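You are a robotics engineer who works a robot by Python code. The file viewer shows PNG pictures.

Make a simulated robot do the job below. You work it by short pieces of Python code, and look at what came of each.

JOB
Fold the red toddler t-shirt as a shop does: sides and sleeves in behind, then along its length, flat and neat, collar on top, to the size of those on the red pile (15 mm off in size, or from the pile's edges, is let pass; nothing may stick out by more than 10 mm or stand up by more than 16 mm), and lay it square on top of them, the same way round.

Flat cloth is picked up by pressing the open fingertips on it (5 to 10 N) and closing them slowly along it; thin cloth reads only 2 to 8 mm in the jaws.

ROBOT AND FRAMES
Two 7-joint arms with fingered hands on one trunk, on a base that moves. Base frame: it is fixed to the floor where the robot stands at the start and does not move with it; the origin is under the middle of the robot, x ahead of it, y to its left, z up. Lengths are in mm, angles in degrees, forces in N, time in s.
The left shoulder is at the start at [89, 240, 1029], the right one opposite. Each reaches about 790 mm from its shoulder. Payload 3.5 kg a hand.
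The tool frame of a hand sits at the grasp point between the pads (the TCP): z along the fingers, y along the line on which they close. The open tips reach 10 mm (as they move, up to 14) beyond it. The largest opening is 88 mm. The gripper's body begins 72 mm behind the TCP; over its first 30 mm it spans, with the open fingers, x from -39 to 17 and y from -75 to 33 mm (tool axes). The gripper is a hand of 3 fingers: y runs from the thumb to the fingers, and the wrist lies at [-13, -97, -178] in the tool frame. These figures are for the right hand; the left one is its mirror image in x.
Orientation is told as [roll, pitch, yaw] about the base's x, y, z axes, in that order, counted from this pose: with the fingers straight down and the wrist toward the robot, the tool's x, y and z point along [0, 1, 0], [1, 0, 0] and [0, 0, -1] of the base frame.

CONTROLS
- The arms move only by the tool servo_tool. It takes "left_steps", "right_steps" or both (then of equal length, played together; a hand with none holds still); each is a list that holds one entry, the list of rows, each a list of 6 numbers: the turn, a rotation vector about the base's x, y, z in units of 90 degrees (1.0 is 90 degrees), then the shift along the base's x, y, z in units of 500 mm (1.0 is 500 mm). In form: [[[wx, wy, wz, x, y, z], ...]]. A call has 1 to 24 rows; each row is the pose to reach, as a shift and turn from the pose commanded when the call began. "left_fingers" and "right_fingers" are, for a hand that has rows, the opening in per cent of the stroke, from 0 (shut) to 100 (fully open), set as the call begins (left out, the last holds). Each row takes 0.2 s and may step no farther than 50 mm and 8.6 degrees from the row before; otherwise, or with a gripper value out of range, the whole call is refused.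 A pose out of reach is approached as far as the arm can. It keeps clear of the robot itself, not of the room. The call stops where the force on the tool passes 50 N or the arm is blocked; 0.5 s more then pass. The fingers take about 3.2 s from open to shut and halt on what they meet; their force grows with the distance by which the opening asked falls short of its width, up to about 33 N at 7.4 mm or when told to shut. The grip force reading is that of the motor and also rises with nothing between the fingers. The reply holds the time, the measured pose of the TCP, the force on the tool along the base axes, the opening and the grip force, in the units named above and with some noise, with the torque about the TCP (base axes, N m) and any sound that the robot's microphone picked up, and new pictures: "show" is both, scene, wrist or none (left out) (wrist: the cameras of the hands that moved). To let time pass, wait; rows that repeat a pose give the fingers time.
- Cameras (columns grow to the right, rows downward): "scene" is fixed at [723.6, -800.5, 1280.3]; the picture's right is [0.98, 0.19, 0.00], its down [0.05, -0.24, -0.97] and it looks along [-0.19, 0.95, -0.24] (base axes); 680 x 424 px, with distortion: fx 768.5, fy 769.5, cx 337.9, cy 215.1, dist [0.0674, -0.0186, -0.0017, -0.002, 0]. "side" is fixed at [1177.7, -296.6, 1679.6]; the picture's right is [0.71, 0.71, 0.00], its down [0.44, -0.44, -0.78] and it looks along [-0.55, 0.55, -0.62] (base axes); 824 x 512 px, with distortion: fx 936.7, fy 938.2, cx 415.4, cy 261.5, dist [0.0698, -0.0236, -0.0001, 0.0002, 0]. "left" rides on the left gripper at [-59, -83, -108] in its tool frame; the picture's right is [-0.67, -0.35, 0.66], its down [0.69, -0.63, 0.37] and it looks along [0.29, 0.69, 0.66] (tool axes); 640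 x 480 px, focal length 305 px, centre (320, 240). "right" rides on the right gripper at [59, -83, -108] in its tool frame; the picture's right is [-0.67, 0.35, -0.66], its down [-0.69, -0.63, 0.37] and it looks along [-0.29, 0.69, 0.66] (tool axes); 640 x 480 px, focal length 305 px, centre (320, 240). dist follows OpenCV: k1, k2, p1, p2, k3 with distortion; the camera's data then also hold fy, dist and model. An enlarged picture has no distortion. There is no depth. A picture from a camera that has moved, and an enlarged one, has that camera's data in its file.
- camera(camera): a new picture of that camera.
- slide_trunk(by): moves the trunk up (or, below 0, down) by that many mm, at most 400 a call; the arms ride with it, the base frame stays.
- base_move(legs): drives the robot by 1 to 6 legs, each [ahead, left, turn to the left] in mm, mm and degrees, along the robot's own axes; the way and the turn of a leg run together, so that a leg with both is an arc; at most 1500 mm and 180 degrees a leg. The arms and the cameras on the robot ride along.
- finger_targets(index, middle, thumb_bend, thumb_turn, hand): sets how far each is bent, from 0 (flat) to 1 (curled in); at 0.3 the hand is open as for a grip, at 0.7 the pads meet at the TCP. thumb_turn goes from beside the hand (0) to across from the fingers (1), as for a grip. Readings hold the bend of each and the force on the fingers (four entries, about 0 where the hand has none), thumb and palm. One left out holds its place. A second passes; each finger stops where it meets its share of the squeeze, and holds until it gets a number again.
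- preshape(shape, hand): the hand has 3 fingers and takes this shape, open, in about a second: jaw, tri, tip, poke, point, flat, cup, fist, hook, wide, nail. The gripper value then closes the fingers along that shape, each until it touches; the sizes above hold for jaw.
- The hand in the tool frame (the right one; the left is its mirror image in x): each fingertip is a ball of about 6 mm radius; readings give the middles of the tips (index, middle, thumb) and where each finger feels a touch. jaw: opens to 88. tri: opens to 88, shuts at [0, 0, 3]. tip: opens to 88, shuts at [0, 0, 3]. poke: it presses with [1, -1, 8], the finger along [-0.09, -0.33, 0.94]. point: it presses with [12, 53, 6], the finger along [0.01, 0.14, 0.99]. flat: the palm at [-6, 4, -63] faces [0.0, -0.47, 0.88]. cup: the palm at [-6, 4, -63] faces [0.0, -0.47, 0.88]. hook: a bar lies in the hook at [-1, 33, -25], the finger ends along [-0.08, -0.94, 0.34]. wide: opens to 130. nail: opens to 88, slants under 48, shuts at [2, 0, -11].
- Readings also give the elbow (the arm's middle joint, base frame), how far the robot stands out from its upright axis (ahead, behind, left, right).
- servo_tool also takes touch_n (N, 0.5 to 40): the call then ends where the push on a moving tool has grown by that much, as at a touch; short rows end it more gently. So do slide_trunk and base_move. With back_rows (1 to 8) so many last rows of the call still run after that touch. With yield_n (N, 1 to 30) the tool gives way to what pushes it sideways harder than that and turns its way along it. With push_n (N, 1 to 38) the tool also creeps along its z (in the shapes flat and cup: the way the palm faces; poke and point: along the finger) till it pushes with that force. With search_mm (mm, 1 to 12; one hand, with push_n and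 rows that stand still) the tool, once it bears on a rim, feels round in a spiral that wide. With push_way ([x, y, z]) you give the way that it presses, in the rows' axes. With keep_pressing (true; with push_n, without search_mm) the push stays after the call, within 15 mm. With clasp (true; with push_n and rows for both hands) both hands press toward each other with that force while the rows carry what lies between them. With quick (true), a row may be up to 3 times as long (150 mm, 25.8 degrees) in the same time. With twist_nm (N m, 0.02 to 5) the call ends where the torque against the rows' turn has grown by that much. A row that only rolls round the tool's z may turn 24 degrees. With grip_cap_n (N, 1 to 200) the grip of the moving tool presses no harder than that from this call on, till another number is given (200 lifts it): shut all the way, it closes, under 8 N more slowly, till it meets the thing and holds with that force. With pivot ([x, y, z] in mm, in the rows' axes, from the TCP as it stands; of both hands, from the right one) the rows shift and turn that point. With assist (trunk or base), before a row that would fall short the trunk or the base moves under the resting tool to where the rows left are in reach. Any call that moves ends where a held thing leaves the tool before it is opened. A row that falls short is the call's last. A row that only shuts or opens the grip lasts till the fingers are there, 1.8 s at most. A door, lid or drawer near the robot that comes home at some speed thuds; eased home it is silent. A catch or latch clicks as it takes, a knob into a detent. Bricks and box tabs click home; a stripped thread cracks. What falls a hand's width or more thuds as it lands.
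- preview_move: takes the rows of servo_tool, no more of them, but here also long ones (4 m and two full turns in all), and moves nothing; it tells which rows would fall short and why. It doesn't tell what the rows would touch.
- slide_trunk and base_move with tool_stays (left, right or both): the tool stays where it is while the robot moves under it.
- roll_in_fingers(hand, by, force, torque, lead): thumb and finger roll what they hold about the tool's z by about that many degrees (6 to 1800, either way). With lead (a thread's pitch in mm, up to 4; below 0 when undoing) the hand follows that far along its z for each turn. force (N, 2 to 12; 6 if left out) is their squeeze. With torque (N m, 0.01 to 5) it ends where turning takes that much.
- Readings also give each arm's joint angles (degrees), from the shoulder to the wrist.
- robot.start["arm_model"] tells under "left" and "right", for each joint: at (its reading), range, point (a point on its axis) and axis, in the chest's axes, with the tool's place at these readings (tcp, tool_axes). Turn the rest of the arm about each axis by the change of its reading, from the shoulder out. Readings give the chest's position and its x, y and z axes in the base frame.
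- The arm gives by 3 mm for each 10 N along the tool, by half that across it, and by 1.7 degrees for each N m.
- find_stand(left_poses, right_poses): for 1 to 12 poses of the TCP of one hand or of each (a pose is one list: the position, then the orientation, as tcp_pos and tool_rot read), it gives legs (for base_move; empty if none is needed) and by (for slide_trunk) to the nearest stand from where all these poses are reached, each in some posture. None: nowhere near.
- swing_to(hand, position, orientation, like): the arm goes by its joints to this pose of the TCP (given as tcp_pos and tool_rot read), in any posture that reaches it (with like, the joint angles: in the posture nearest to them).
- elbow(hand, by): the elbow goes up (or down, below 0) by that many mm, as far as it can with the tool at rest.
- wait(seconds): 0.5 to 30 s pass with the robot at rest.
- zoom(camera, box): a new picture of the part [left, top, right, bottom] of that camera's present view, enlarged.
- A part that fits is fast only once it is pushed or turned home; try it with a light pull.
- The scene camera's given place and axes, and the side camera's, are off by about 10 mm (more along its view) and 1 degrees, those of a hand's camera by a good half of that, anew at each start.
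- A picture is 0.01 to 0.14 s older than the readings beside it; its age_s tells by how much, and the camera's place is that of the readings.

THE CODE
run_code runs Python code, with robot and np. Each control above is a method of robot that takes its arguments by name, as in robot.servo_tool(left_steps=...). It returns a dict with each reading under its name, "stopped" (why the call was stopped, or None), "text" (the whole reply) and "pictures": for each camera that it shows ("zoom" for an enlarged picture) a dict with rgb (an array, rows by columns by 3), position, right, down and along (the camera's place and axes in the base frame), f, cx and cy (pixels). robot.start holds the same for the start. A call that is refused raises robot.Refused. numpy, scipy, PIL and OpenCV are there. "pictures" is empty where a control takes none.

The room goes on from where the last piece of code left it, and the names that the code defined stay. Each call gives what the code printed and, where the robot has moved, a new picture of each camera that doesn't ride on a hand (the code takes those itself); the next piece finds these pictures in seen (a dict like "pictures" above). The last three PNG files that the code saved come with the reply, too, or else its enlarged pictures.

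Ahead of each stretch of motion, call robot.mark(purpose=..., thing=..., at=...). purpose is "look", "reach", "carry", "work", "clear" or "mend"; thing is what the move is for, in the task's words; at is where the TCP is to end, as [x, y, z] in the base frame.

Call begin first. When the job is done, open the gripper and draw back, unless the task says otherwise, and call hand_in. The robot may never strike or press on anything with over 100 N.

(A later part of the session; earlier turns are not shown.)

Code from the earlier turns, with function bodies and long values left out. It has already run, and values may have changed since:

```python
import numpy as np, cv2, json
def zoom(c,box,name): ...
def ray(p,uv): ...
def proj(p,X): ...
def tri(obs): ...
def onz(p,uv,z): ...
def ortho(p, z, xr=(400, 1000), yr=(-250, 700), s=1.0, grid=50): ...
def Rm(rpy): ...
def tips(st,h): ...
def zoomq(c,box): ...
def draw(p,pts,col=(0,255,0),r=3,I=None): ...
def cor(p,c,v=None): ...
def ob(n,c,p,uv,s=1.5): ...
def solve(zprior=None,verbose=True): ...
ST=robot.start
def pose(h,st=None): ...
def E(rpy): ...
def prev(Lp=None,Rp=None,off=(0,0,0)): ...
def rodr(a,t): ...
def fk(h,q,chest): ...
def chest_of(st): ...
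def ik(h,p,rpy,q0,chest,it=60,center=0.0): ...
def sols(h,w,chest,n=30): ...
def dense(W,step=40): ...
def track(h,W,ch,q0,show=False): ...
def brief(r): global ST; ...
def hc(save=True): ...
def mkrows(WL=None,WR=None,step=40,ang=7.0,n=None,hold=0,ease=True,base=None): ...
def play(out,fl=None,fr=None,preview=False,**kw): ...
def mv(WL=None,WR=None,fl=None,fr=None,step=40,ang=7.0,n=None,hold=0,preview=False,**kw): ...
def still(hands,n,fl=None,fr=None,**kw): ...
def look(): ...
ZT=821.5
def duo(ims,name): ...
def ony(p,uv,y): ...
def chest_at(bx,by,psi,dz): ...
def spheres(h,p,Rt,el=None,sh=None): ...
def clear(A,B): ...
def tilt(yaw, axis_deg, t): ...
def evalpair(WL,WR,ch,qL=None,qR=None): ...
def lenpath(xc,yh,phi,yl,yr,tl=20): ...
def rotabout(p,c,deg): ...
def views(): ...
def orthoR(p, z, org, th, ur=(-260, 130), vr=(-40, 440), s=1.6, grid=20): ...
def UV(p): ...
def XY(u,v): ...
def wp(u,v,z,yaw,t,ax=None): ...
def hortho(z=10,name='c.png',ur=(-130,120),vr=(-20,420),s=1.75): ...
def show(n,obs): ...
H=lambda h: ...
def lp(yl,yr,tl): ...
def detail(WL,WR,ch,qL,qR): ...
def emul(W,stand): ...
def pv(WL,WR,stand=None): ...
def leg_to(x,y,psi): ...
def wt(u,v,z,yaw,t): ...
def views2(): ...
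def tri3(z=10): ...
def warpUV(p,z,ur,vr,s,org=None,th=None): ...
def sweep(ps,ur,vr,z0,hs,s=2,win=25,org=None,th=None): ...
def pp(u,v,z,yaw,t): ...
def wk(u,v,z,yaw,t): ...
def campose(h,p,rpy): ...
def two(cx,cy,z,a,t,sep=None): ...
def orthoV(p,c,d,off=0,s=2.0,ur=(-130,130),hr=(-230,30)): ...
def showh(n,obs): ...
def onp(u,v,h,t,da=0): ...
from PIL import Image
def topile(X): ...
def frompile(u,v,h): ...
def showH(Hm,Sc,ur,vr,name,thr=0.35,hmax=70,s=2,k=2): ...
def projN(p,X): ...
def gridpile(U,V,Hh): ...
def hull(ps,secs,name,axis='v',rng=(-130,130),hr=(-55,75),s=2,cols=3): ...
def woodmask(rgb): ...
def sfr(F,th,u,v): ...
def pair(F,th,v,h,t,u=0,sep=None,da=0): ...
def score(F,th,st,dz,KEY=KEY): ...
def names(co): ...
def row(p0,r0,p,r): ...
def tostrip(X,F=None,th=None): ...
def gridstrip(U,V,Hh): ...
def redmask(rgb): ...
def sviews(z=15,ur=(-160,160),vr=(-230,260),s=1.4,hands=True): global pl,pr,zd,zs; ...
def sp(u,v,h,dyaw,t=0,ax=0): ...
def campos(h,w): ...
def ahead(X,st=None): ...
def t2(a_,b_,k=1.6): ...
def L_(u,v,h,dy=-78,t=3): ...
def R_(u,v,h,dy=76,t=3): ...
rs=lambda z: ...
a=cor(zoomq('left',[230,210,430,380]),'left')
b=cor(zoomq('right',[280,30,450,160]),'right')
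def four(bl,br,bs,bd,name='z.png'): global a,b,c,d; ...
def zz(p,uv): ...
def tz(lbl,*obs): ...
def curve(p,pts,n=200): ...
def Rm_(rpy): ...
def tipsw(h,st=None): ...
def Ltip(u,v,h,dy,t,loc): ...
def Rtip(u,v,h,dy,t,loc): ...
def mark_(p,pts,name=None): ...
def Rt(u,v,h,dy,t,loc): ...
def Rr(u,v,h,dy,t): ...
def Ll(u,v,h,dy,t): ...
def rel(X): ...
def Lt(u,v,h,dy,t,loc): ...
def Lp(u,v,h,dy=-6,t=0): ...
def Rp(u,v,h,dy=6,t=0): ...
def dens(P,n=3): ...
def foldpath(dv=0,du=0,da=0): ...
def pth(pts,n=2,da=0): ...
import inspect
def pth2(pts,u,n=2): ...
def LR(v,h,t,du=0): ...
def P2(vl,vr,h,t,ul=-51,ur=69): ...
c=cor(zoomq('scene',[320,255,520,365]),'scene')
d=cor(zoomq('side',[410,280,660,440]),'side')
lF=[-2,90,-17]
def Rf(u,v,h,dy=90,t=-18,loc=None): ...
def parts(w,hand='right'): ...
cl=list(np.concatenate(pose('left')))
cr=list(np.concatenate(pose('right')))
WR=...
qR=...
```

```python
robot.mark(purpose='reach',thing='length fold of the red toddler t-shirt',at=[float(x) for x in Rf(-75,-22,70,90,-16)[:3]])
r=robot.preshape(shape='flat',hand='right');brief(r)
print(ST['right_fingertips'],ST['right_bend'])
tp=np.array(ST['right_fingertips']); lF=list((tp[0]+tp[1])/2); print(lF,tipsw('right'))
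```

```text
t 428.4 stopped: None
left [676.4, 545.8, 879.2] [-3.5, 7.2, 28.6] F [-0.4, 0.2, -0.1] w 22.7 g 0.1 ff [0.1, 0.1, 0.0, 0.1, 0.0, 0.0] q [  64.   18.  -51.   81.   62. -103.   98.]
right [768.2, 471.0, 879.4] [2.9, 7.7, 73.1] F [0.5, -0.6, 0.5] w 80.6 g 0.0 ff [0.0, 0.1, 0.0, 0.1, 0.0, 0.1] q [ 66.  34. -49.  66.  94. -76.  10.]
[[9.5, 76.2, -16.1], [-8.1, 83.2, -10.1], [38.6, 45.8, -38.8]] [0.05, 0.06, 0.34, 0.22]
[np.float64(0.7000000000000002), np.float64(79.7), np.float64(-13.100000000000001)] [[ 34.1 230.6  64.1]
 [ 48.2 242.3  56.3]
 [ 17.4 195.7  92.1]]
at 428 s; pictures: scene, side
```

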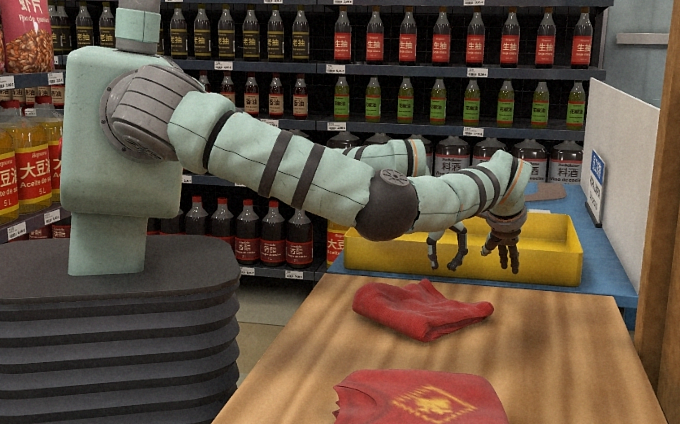

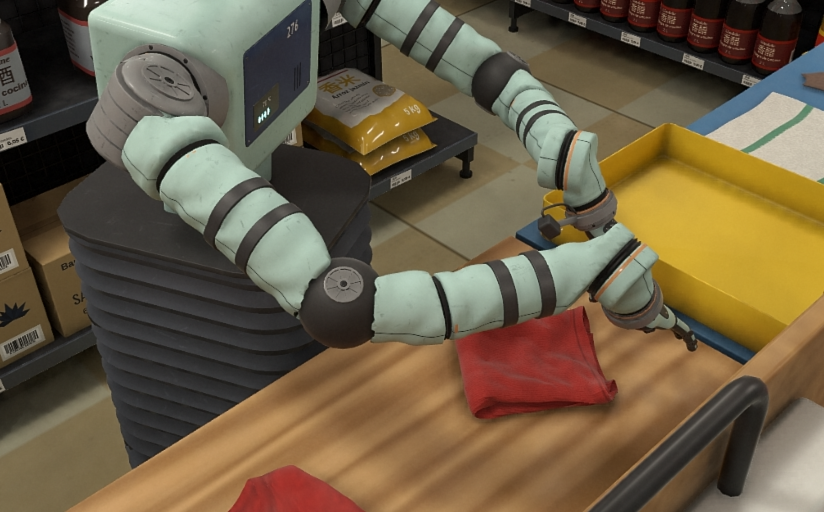

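```python
r=robot.camera(camera='right'); print(r.get('right_fingertips'),r.get('right_bend'))
if r.get('right_fingertips'): tp=np.array(r['right_fingertips']); lF=list((tp[0]+tp[1])/2)
Image.fromarray(r['pictures']['right']['rgb']).save('a.png')
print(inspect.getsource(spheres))
WR=[Rf(52,150,68,32,2),Rf(10,45,76,64,-9),Rf(-75,-22,66,90,-16)]
out=mkrows(None,WR,step=38,ang=6)['right']
qL,e,m,elL=ik('left',*pose('left'),ST['left_joint angles'],chest_of(ST))
SL=spheres('left',pose('left')[0],Rm(pose('left')[1]),elL)
print(type(SL),np.shape(SL[0]) )
for w in out[::2]:
    P=[w[:3]+Rm_(w[3:])@np.array(x) for x in list(tp)+[[0,40,-45],[0,0,-80],[59,-83,-108],[-13,-97,-178]]]
    print(np.round(w),[round(min(np.linalg.norm(p-s[:3])-s[3] for s in np.array(SL))) for p in P] if np.ndim(SL)==2 else '')
```

```text
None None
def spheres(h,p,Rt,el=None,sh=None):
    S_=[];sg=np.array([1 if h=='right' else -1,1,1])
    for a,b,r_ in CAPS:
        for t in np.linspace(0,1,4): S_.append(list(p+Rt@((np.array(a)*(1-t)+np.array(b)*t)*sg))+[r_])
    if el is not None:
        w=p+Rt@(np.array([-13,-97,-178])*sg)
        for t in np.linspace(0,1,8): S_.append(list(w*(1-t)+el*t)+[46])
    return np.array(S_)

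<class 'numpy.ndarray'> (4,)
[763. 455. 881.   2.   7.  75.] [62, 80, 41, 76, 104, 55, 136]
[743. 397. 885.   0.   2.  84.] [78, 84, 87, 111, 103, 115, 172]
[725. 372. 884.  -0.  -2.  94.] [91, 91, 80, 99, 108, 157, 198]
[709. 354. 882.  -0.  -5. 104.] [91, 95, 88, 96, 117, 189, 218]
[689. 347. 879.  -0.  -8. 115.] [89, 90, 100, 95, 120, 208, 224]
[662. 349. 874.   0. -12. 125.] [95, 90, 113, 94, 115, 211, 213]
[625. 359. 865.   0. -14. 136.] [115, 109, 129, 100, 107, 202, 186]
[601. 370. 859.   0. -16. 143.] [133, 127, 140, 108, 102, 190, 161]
at 428 s; pictures: a.png
```

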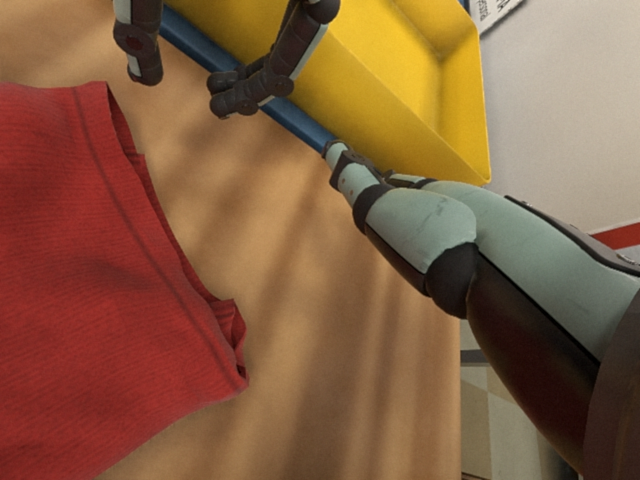

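```python
r=mv(None,WR,step=38,ang=6)
print(ST['right_fingertips'],ST['right_bend'],ST['right_elbow'],tipsw('right'))
Q=look()
c=cor(zoomq('scene',[320,235,560,375]),'scene'); d=cor(zoomq('side',[410,270,660,440]),'side')
Image.fromarray(np.hstack([rs(c),rs(d)])).save('z.png')
```

```text
t 431.9 stopped: None
left [676.5, 545.5, 879.2] [-3.5, 7.2, 28.6] F [0.4, -0.8, 1.0] w 22.7 g 0.0 ff [0.1, 0.1, 0.0, 0.1, 0.0, 0.1] q [  64.   18.  -51.   80.   62. -103.   98.]
right [600.6, 369.3, 859.2] [-0.2, -16.1, 142.5] F [3.2, 1.6, 1.4] w 80.6 g 0.0 ff [0.0, 0.0, 0.0, 0.0, 0.0, 0.1] q [ 44.  45. -40.  88. 140. -99. -52.]
  > right joints allow a turn about the tool's z of: [160.0, -90.0]
[[8.9, 80.1, -21.0], [-9.3, 89.7, -16.2], [34.0, 48.2, -40.2]] [0.01, 0.0, 0.32, 0.0] [567.0, 47.0, 1014.0] [[-73.1 -30.6  80.1]
 [-83.6 -12.3  78.2]
 [-37.2 -55.8  89.6]]
at 432 s; pictures: scene, side, tips.png, hands.png, z.png
```

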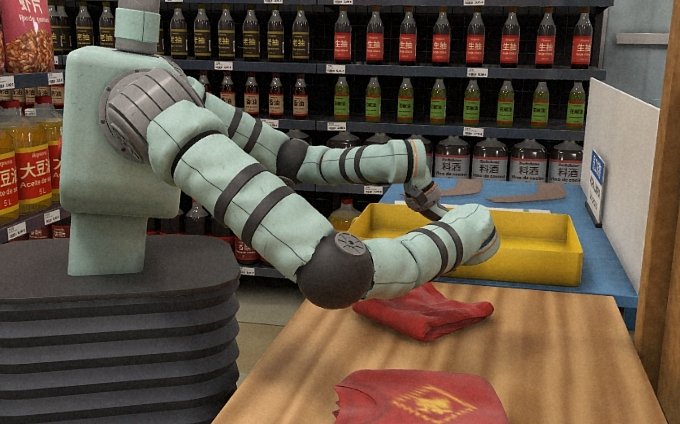

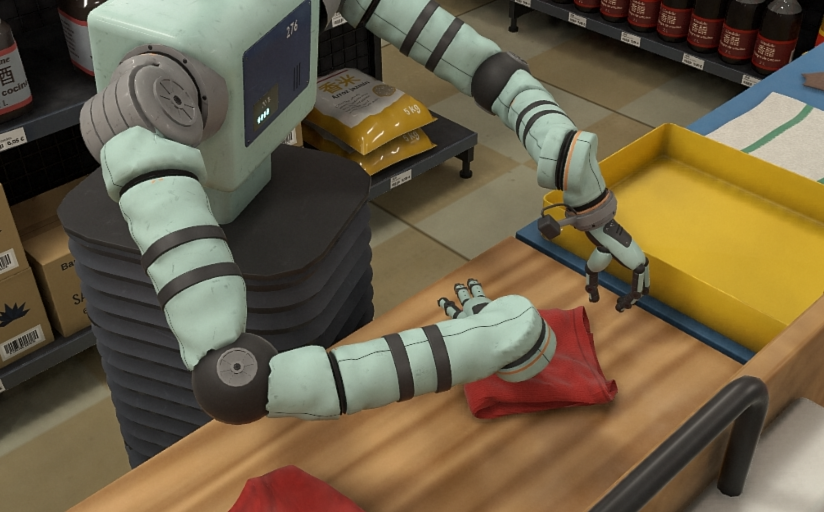

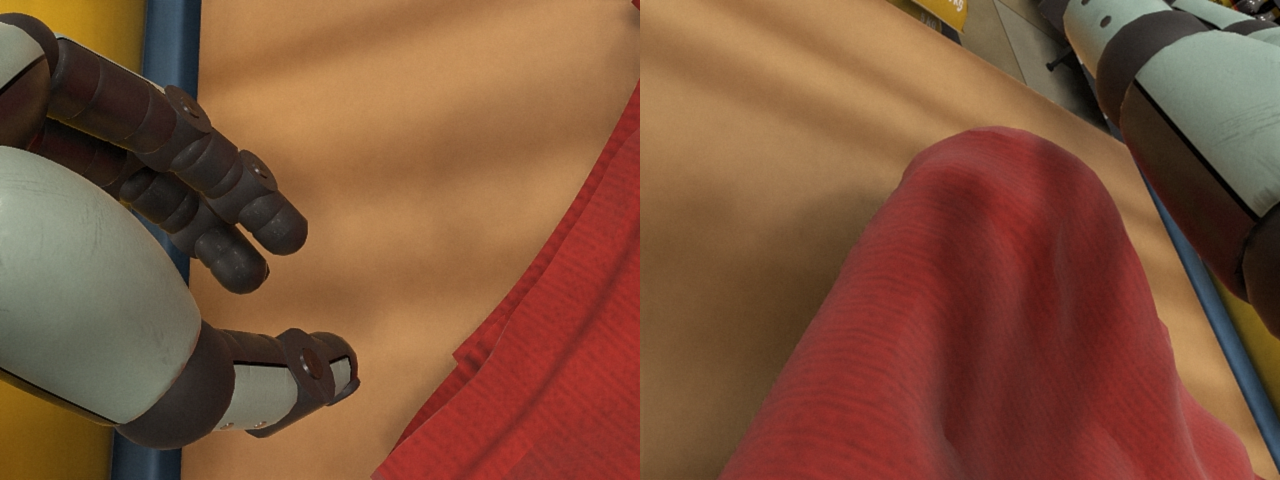

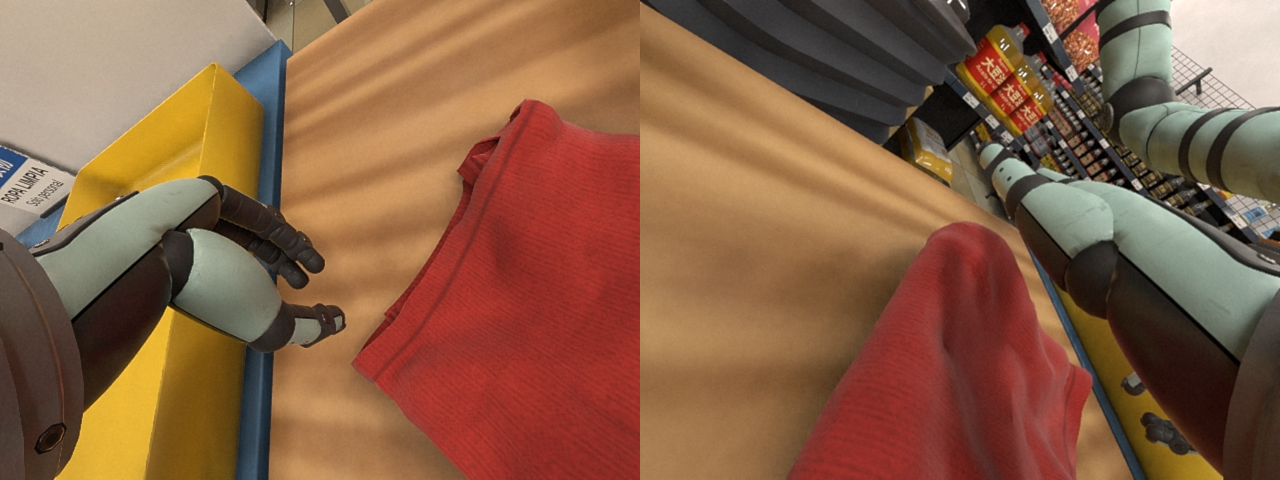

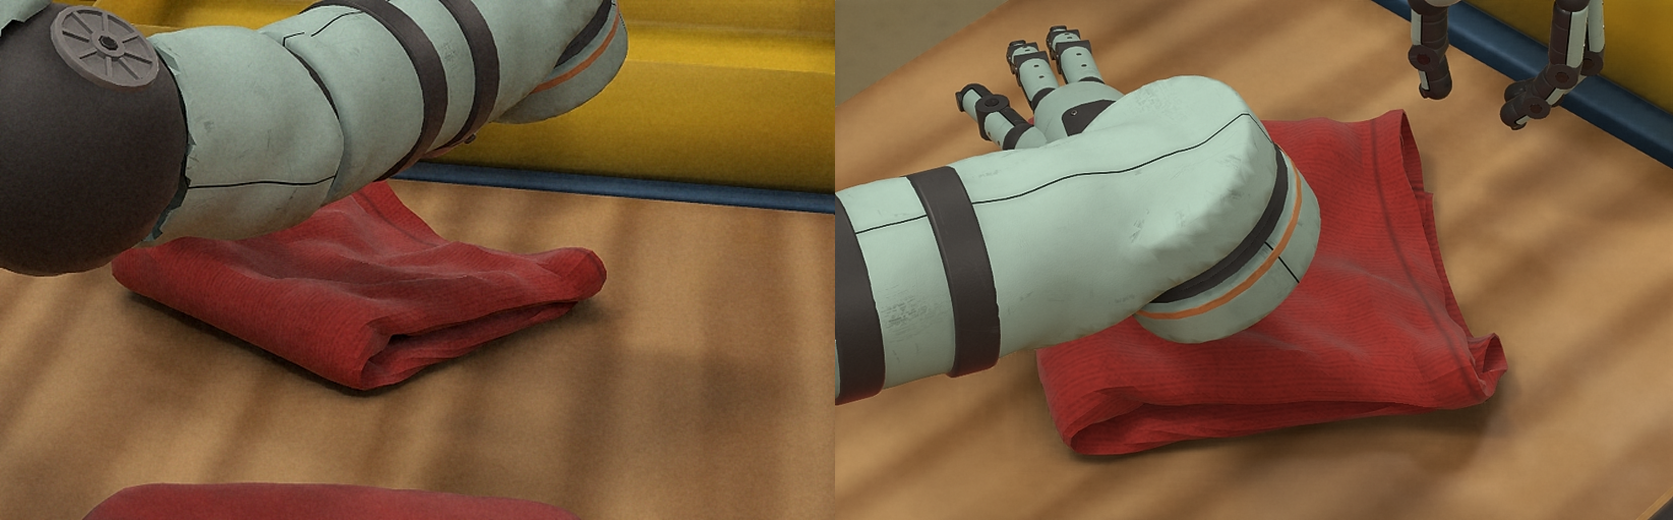

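```python
pr=cor(Q['right'],'right')
def rayuv(p,uv,us):
    A=tostrip(onz(p,uv,ZT+0)); C=tostrip(p['position'])
    return [np.round(C+(A-C)*(u-C[0])/(A[0]-C[0]),0) for u in us]
print(tostrip(pr['position']))
for uv in [(268,243),(285,228),(320,222),(345,226),(365,245),(378,275),(400,325),(235,310),(200,380),(160,460)]:
    print(uv,rayuv(pr,uv,(-80,-65,-50,0,40)))
```

```text
[106.  -79.3 120. ]
(268, 243) [array([-80., -40.,  -6.]), array([-65., -43.,   4.]), array([-50., -46.,  14.]), array([  0., -57.,  48.]), array([ 40., -65.,  75.])]
(285, 228) [array([-80., -41.,  13.]), array([-65., -44.,  22.]), array([-50., -47.,  30.]), array([  0., -57.,  59.]), array([ 40., -66.,  82.])]
(320, 222) [array([-80., -29.,  36.]), array([-65., -33.,  43.]), array([-50., -37.,  50.]), array([  0., -51.,  72.]), array([ 40., -61.,  90.])]
(345, 226) [array([-80., -16.,  48.]), array([-65., -21.,  54.]), array([-50., -26.,  59.]), array([  0., -43.,  79.]), array([ 40., -57.,  94.])]
(365, 245) [array([-80.,   4.,  49.]), array([-65.,  -3.,  55.]), array([-50., -10.,  61.]), array([  0., -32.,  80.]), array([ 40., -50.,  95.])]
(378, 275) [array([-80.,  30.,  41.]), array([-65.,  21.,  48.]), array([-50.,  12.,  54.]), array([  0., -17.,  75.]), array([ 40., -41.,  92.])]
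(400, 325) [array([-80.,  79.,  26.]), array([-65.,  66.,  33.]), array([-50.,  54.,  41.]), array([ 0., 11., 66.]), array([ 40., -23.,  87.])]
(235, 310) [array([-80., -12., -80.]), array([-65., -17., -64.]), array([-50., -23., -48.]), array([  0., -41.,   6.]), array([ 40., -55.,  49.])]
(200, 380) [array([ -80.,   31., -193.]), array([ -65.,   22., -167.]), array([ -50.,   13., -142.]), array([  0., -17., -58.]), array([ 40., -40.,   9.])]
(160, 460) [array([ -80.,  112., -405.]), array([ -65.,   96., -363.]), array([ -50.,   81., -320.]), array([   0.,   29., -179.]), array([ 40., -12., -66.])]
at 432 s; pictures: none, as the robot has not moved
```

```python
tp=np.array(ST['right_fingertips']); lF=list((tp[0]+tp[1])/2)
WR=[Rf(-78,-22,40,90,-18),Rf(-78,-23,11,90,-19)]
print([parts(w) for w in WR])
robot.mark(purpose='work',thing='length fold of the red toddler t-shirt (press flat)',at=[float(x) for x in Rf(-78,-23,4,90,-19)[:3]])
r=mv(None,WR,step=11,ang=4)
print(ST['right_elbow'],tipsw('right'))
if not r['stopped'] and ST['right_contact_force'][2]<14:
    r=still(['right'],5,push_n=14)
print(ST['right_fingertips'],ST['right_bend'],ST['right_elbow'],tipsw('right'),parts(list(np.concatenate(pose('right')))))
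Q=look()
c=cor(zoomq('scene',[320,235,560,375]),'scene'); d=cor(zoomq('side',[410,270,660,440]),'side')
Image.fromarray(np.hstack([rs(c),rs(d)])).save('z.png')
```

```text
[{'palm': [np.float64(12.7), np.float64(-16.2), np.float64(63.2)], 'cam': [np.float64(109.3), np.float64(-81.2), np.float64(79.1)], 'wrist': [np.float64(144.3), np.float64(-9.2), np.float64(141.4)]}, {'palm': [np.float64(12.9), np.float64(-17.2), np.float64(32.6)], 'cam': [np.float64(109.9), np.float64(-82.2), np.float64(46.9)], 'wrist': [np.float64(145.9), np.float64(-10.2), np.float64(108.5)]}]
t 433.7 stopped: None
left [676.4, 545.7, 879.2] [-3.5, 7.2, 28.6] F [0.5, -0.9, 1.2] w 22.7 g 0.0 ff [0.1, 0.1, 0.1, 0.0, 0.1, 0.1] q [  64.   18.  -51.   80.   62. -103.   98.]
right [598.9, 369.2, 793.8] [-0.1, -19.1, 142.6] F [0.6, 0.8, 0.4] w 80.6 g 0.0 ff [0.1, 0.0, 0.0, 0.0, 0.0, 0.0] q [  40.   39.  -40.   77.  138. -100.  -63.]
  > right joints allow a turn about the tool's z of: [180.0, -110.0]
[549.0, 64.0, 983.0] [[-72.  -31.8  18.3]
 [-82.1 -14.3  17.6]
 [-35.6 -56.9  26. ]]
t 435.2 stopped: None
left [676.0, 545.7, 879.3] [-3.5, 7.2, 28.6] F [0.5, -0.8, 1.0] w 22.7 g 0.0 ff [0.0, 0.0, 0.1, 0.1, 0.1, 0.1] q [  64.   18.  -51.   80.   62. -103.   98.]
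right [600.0, 368.5, 781.0] [-0.2, -19.7, 142.6] F [0.0, -0.4, 8.5] w 0.0 g 0.1 ff [0.0, 0.0, 0.0, 0.0, 0.1, 0.1] q [  40.   38.  -40.   74.  138. -100.  -65.]
  > right joints allow a turn about the tool's z of: [190.0, -120.0]
[[10.4, 82.7, -22.8], [-9.0, 91.1, -18.8], [35.6, 47.9, -40.1]] [0.0, 0.0, 0.32, 0.0] [546.0, 69.0, 978.0] [[-72.1 -33.2   8.8]
 [-81.3 -13.8   7.9]
 [-33.5 -58.5  13.3]] {'palm': [np.float64(15.6), np.float64(-16.9), np.float64(20.2)], 'cam': [np.float64(112.6), np.float64(-82.1), np.float64(33.0)], 'wrist': [np.float64(149.5), np.float64(-10.3), np.float64(94.4)]}
at 435 s; pictures: scene, side, tips.png, hands.png, z.png
```

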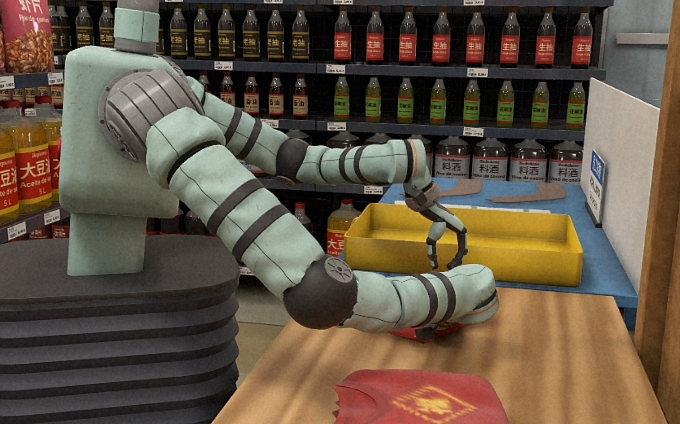

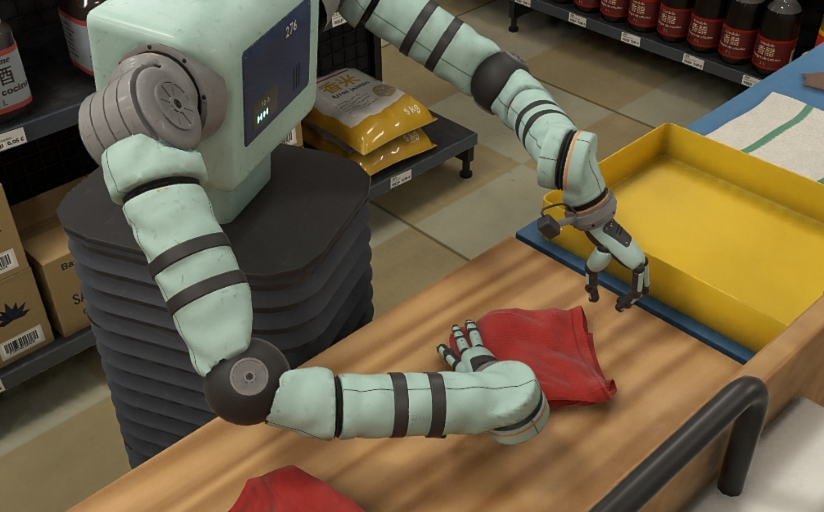

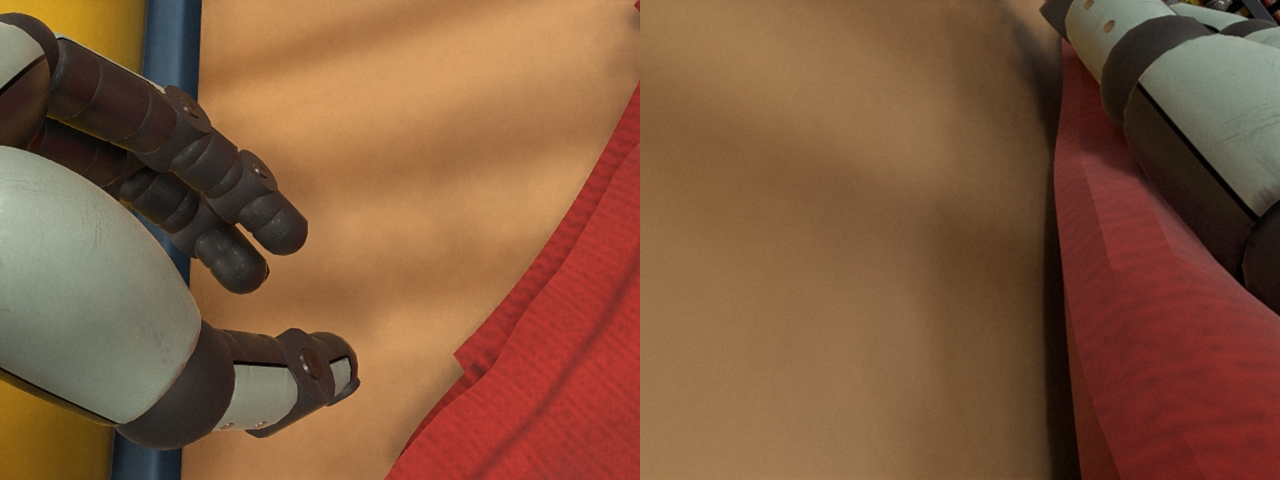

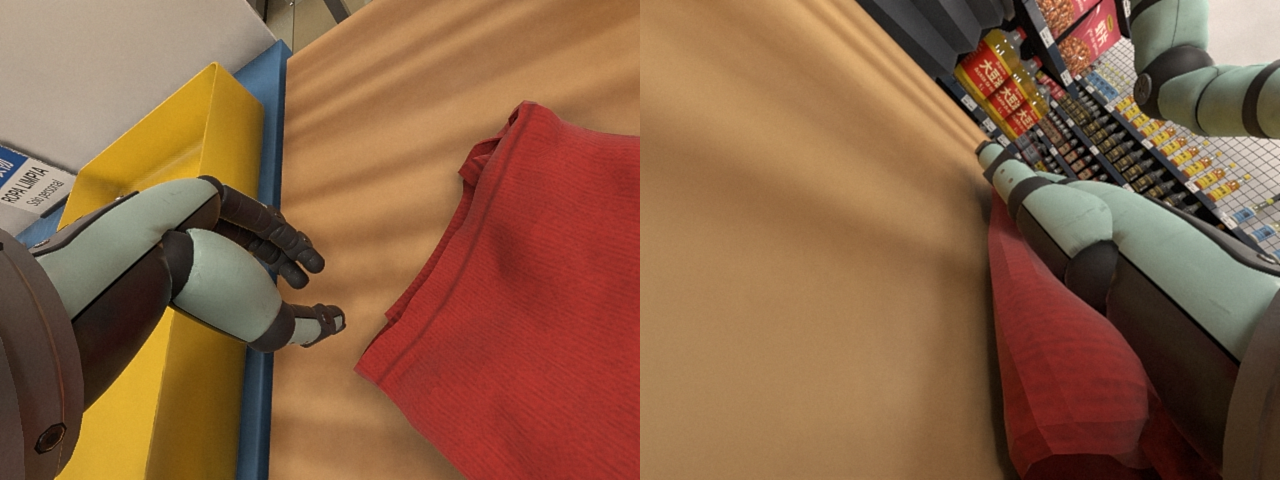

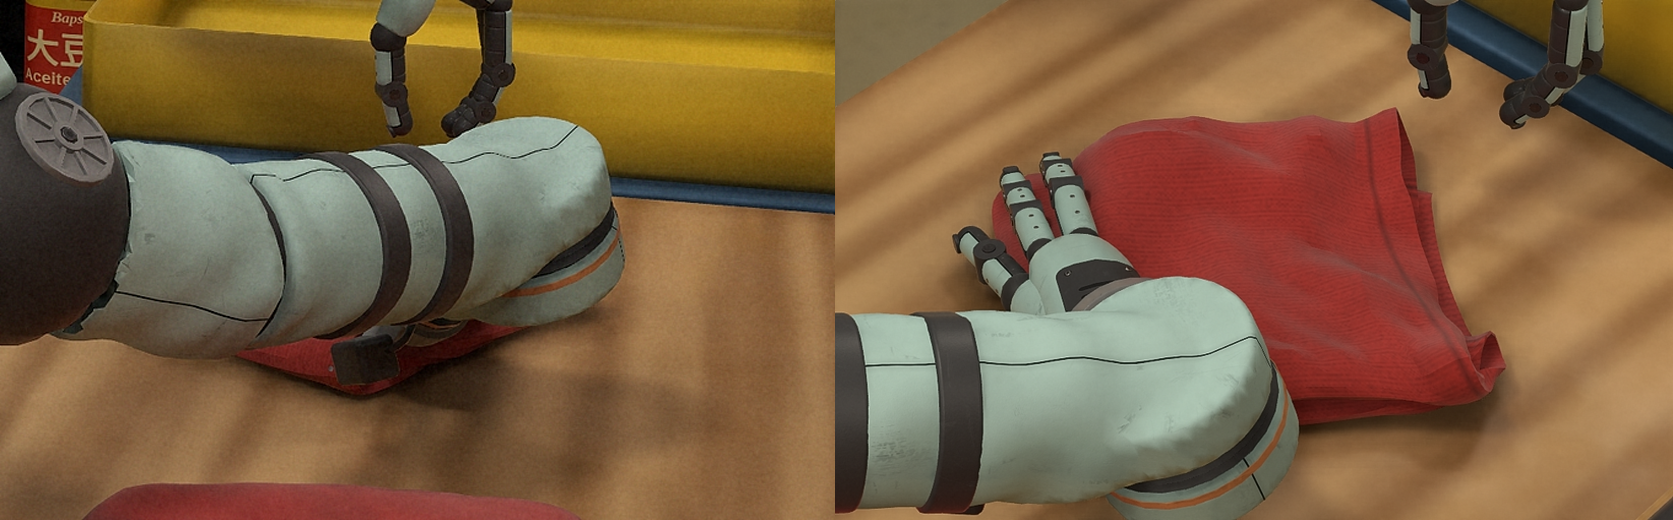

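```python
WR=[Rf(-77,-23,30,90,-18),Rf(-55,-25,52,90,-18),Rf(2,-27,48,90,-18)]
detail([cl]*4,WR+[Rf(2,-27,3,90,-19)],chest_of(ST),ST['left_joint angles'],ST['right_joint angles'])
robot.mark(purpose='work',thing='length fold of the red toddler t-shirt (press flat)',at=[float(x) for x in Rf(2,-27,4,90,-19)[:3]])
r=mv(None,WR,step=25,ang=4)
print(ST['right_elbow'],tipsw('right'))
Q=look()
c=cor(zoomq('scene',[320,235,560,375]),'scene'); d=cor(zoomq('side',[410,270,660,440]),'side')
Image.fromarray(np.hstack([rs(c),rs(d)])).save('z.png')
```

```text
[676. 546. 879.] [  64.   18.  -51.   79.   62. -102.   97.] 0 41 [ 334.  252. -103.] | [  40.   39.  -38.   80.  137. -102.  -58.] 0 27 | 103
[676. 546. 879.] [  64.   18.  -51.   79.   62. -102.   97.] 0 41 [ 334.  252. -103.] | [  40.   40.  -33.   80.  140. -109.  -53.] 0 24 | 104
[676. 546. 879.] [  64.   18.  -51.   79.   62. -102.   97.] 0 41 [ 334.  252. -103.] | [  41.   38.  -25.   68.  144. -123.  -54.] 0 20 | 137
[676. 546. 879.] [  64.   18.  -51.   79.   62. -102.   97.] 0 41 [ 334.  252. -103.] | [  40.   32.  -20.   59.  138. -127.  -59.] 0 26 | 169
t 437.0 stopped: None
left [676.5, 545.5, 879.2] [-3.5, 7.2, 28.6] F [0.1, -0.8, 0.3] w 22.7 g 0.0 ff [0.0, 0.1, 0.0, 0.0, 0.1, 0.1] q [  64.   18.  -51.   80.   62. -103.   98.]
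right [660.5, 316.0, 829.0] [0.4, -17.7, 142.5] F [0.5, 2.1, 0.2] w 0.0 g 0.0 ff [0.0, 0.0, 0.1, 0.1, 0.1, 0.1] q [  45.   46.  -39.   70.  149. -110.  -63.]
  > right joints allow a turn about the tool's z of: [180.0, -170.0]
[571.0, 47.0, 1020.0] [[  8.2 -35.9  49.9]
 [  0.4 -18.3  46.1]
 [ 45.1 -60.7  60.9]]
at 437 s; pictures: scene, side, tips.png, hands.png, z.png
```

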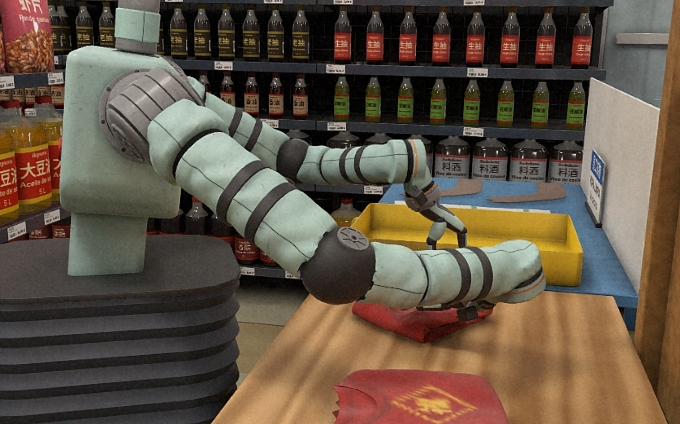

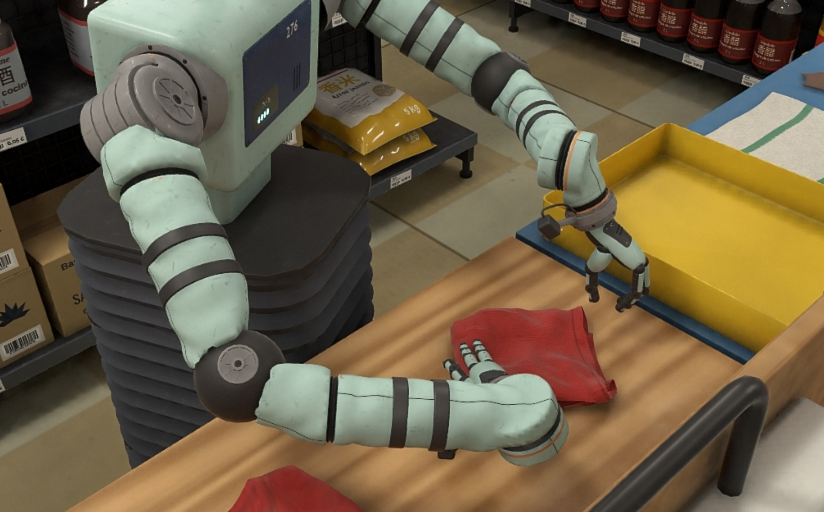

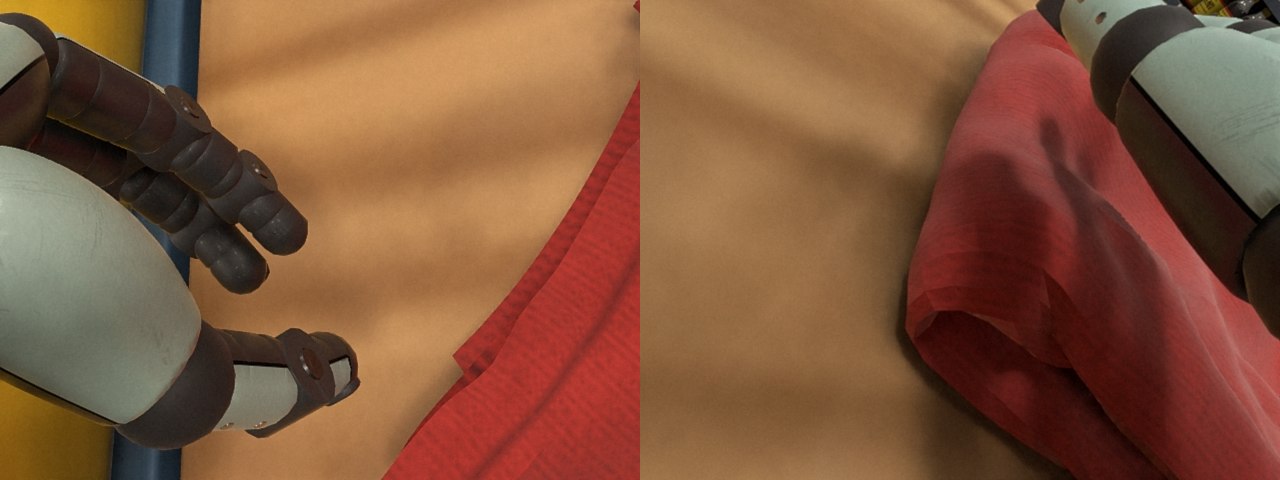

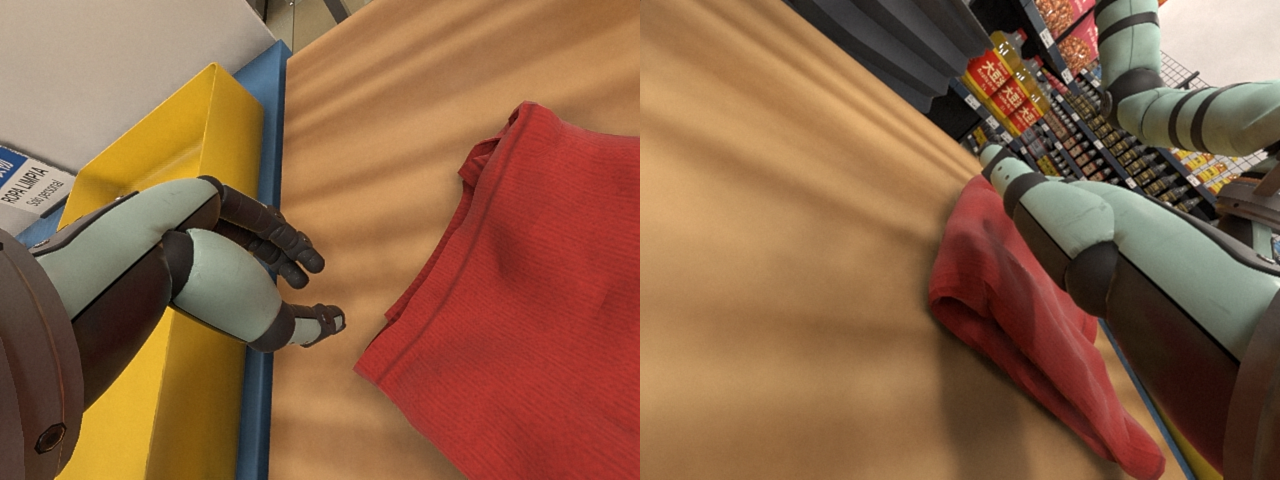

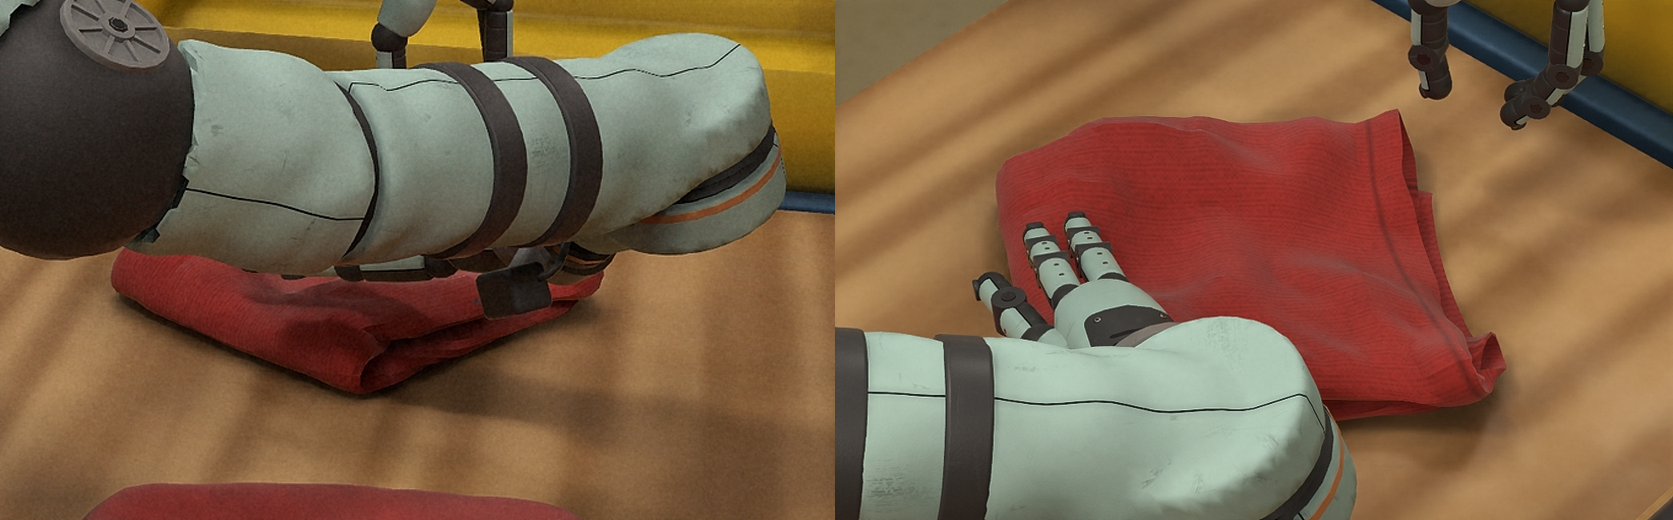

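```python
pr=cor(Q['right'],'right')
for uv in [(997,190),(1003,163),(1050,145),(1100,120),(1160,117),(1220,120),(1300,115),(1360,122),(1398,110)]:
    print(uv,rayuv(*zz(d,(uv[0]-835,uv[1])),(-85,-75,-65)))
for uv in [(308,215),(320,192),(330,180),(343,175)]:
    print(uv,rayuv(pr,uv,(-80,-65,-50,0)))
for uv in [(112,280),(115,262),(124,248)]:
    print(uv,rayuv(*zz(c,uv),(-85,-75,-65,-50)))
```

```text
(997, 190) [array([-85., -39.,  -6.]), array([-75., -40.,   3.]), array([-65., -42.,  12.])]
(1003, 163) [array([-85., -36.,   9.]), array([-75., -38.,  18.]), array([-65., -39.,  27.])]
(1050, 145) [array([-85., -15.,  18.]), array([-75., -17.,  26.]), array([-65., -19.,  35.])]
(1100, 120) [array([-85.,   7.,  30.]), array([-75.,   5.,  38.]), array([-65.,   3.,  47.])]
(1160, 117) [array([-85.,  34.,  28.]), array([-75.,  31.,  37.]), array([-65.,  29.,  46.])]
(1220, 120) [array([-85.,  61.,  23.]), array([-75.,  58.,  32.]), array([-65.,  56.,  41.])]
(1300, 115) [array([-85.,  98.,  22.]), array([-75.,  94.,  31.]), array([-65.,  91.,  39.])]
(1360, 122) [array([-85., 126.,  14.]), array([-75., 122.,  23.]), array([-65., 119.,  32.])]
(1398, 110) [array([-85., 143.,  19.]), array([-75., 139.,  28.]), array([-65., 135.,  37.])]
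(308, 215) [array([-80., -27., -30.]), array([-65., -30., -23.]), array([-50., -33., -17.]), array([  0., -44.,   5.])]
(320, 192) [array([-80., -37.,  -5.]), array([-65., -39.,   0.]), array([-50., -42.,   6.]), array([  0., -51.,  23.])]
(330, 180) [array([-80., -39.,  10.]), array([-65., -42.,  14.]), array([-50., -44.,  19.]), array([  0., -53.,  33.])]
(343, 175) [array([-80., -35.,  22.]), array([-65., -38.,  26.]), array([-50., -41.,  29.]), array([  0., -50.,  42.])]
(112, 280) [array([-85., -27.,   4.]), array([-75., -36.,   9.]), array([-65., -46.,  14.]), array([-50., -60.,  22.])]
(115, 262) [array([-85., -25.,  13.]), array([-75., -34.,  18.]), array([-65., -44.,  23.]), array([-50., -58.,  30.])]
(124, 248) [array([-85., -19.,  19.]), array([-75., -29.,  24.]), array([-65., -38.,  28.]), array([-50., -52.,  36.])]
at 437 s; pictures: none, as the robot has not moved
```

```python
WR=[Rf(6,-25,25,90,-19),Rf(6,-25,8,90,-19.5)]
r=mv(None,WR,step=12,ang=4)
if not r['stopped'] and ST['right_contact_force'][2]<14:
    r=still(['right'],6,push_n=16)
print(ST['right_fingertips'],ST['right_elbow'],tipsw('right'),parts(list(np.concatenate(pose('right')))))
Q=look()
c=cor(zoomq('scene',[320,235,560,375]),'scene'); d=cor(zoomq('side',[410,270,660,440]),'side')
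Image.fromarray(np.hstack([rs(c),rs(d)])).save('z.png')
```

```text
t 438.3 stopped: None
left [676.4, 545.4, 879.2] [-3.4, 7.2, 28.6] F [0.1, -0.9, 0.3] w 22.7 g 0.0 ff [0.0, 0.0, 0.0, 0.0, 0.1, 0.1] q [  64.   18.  -51.   80.   62. -103.   98.]
right [663.2, 316.4, 790.1] [0.0, -19.5, 142.6] F [-0.7, 0.3, 2.1] w 0.0 g 0.3 ff [0.0, 0.1, 0.0, 0.1, 0.0, 0.0] q [  45.   41.  -39.   60.  148. -112.  -69.]
  > right joints allow a turn about the tool's z of: [190.0, -160.0]
t 440.0 stopped: None
left [676.5, 545.3, 879.1] [-3.4, 7.2, 28.6] F [0.1, -1.0, 0.3] w 22.7 g 0.2 ff [0.1, 0.1, 0.0, 0.0, 0.1, 0.1] q [  64.   18.  -51.   80.   62. -103.   98.]
right [665.2, 316.2, 778.5] [-0.1, -20.3, 142.6] F [2.1, 0.1, 8.2] w 80.6 g 0.1 ff [0.1, 0.0, 0.1, 0.0, 0.0, 0.0] q [  45.   39.  -39.   56.  148. -113.  -72.]
  > right joints allow a turn about the tool's z of: [190.0, -150.0]
[[10.1, 83.0, -25.7], [-8.5, 93.7, -23.5], [33.4, 47.6, -40.6]] [565.0, 77.0, 1000.0] [[ 12.7 -34.8   9.9]
 [  1.9 -16.2  11.6]
 [ 51.1 -58.1  11.5]] {'palm': [np.float64(99.8), np.float64(-18.8), np.float64(17.5)], 'cam': [np.float64(196.9), np.float64(-83.9), np.float64(29.4)], 'wrist': [np.float64(234.4), np.float64(-12.0), np.float64(90.3)]}
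at 441 s; pictures: scene, side, tips.png, hands.png, z.png
```

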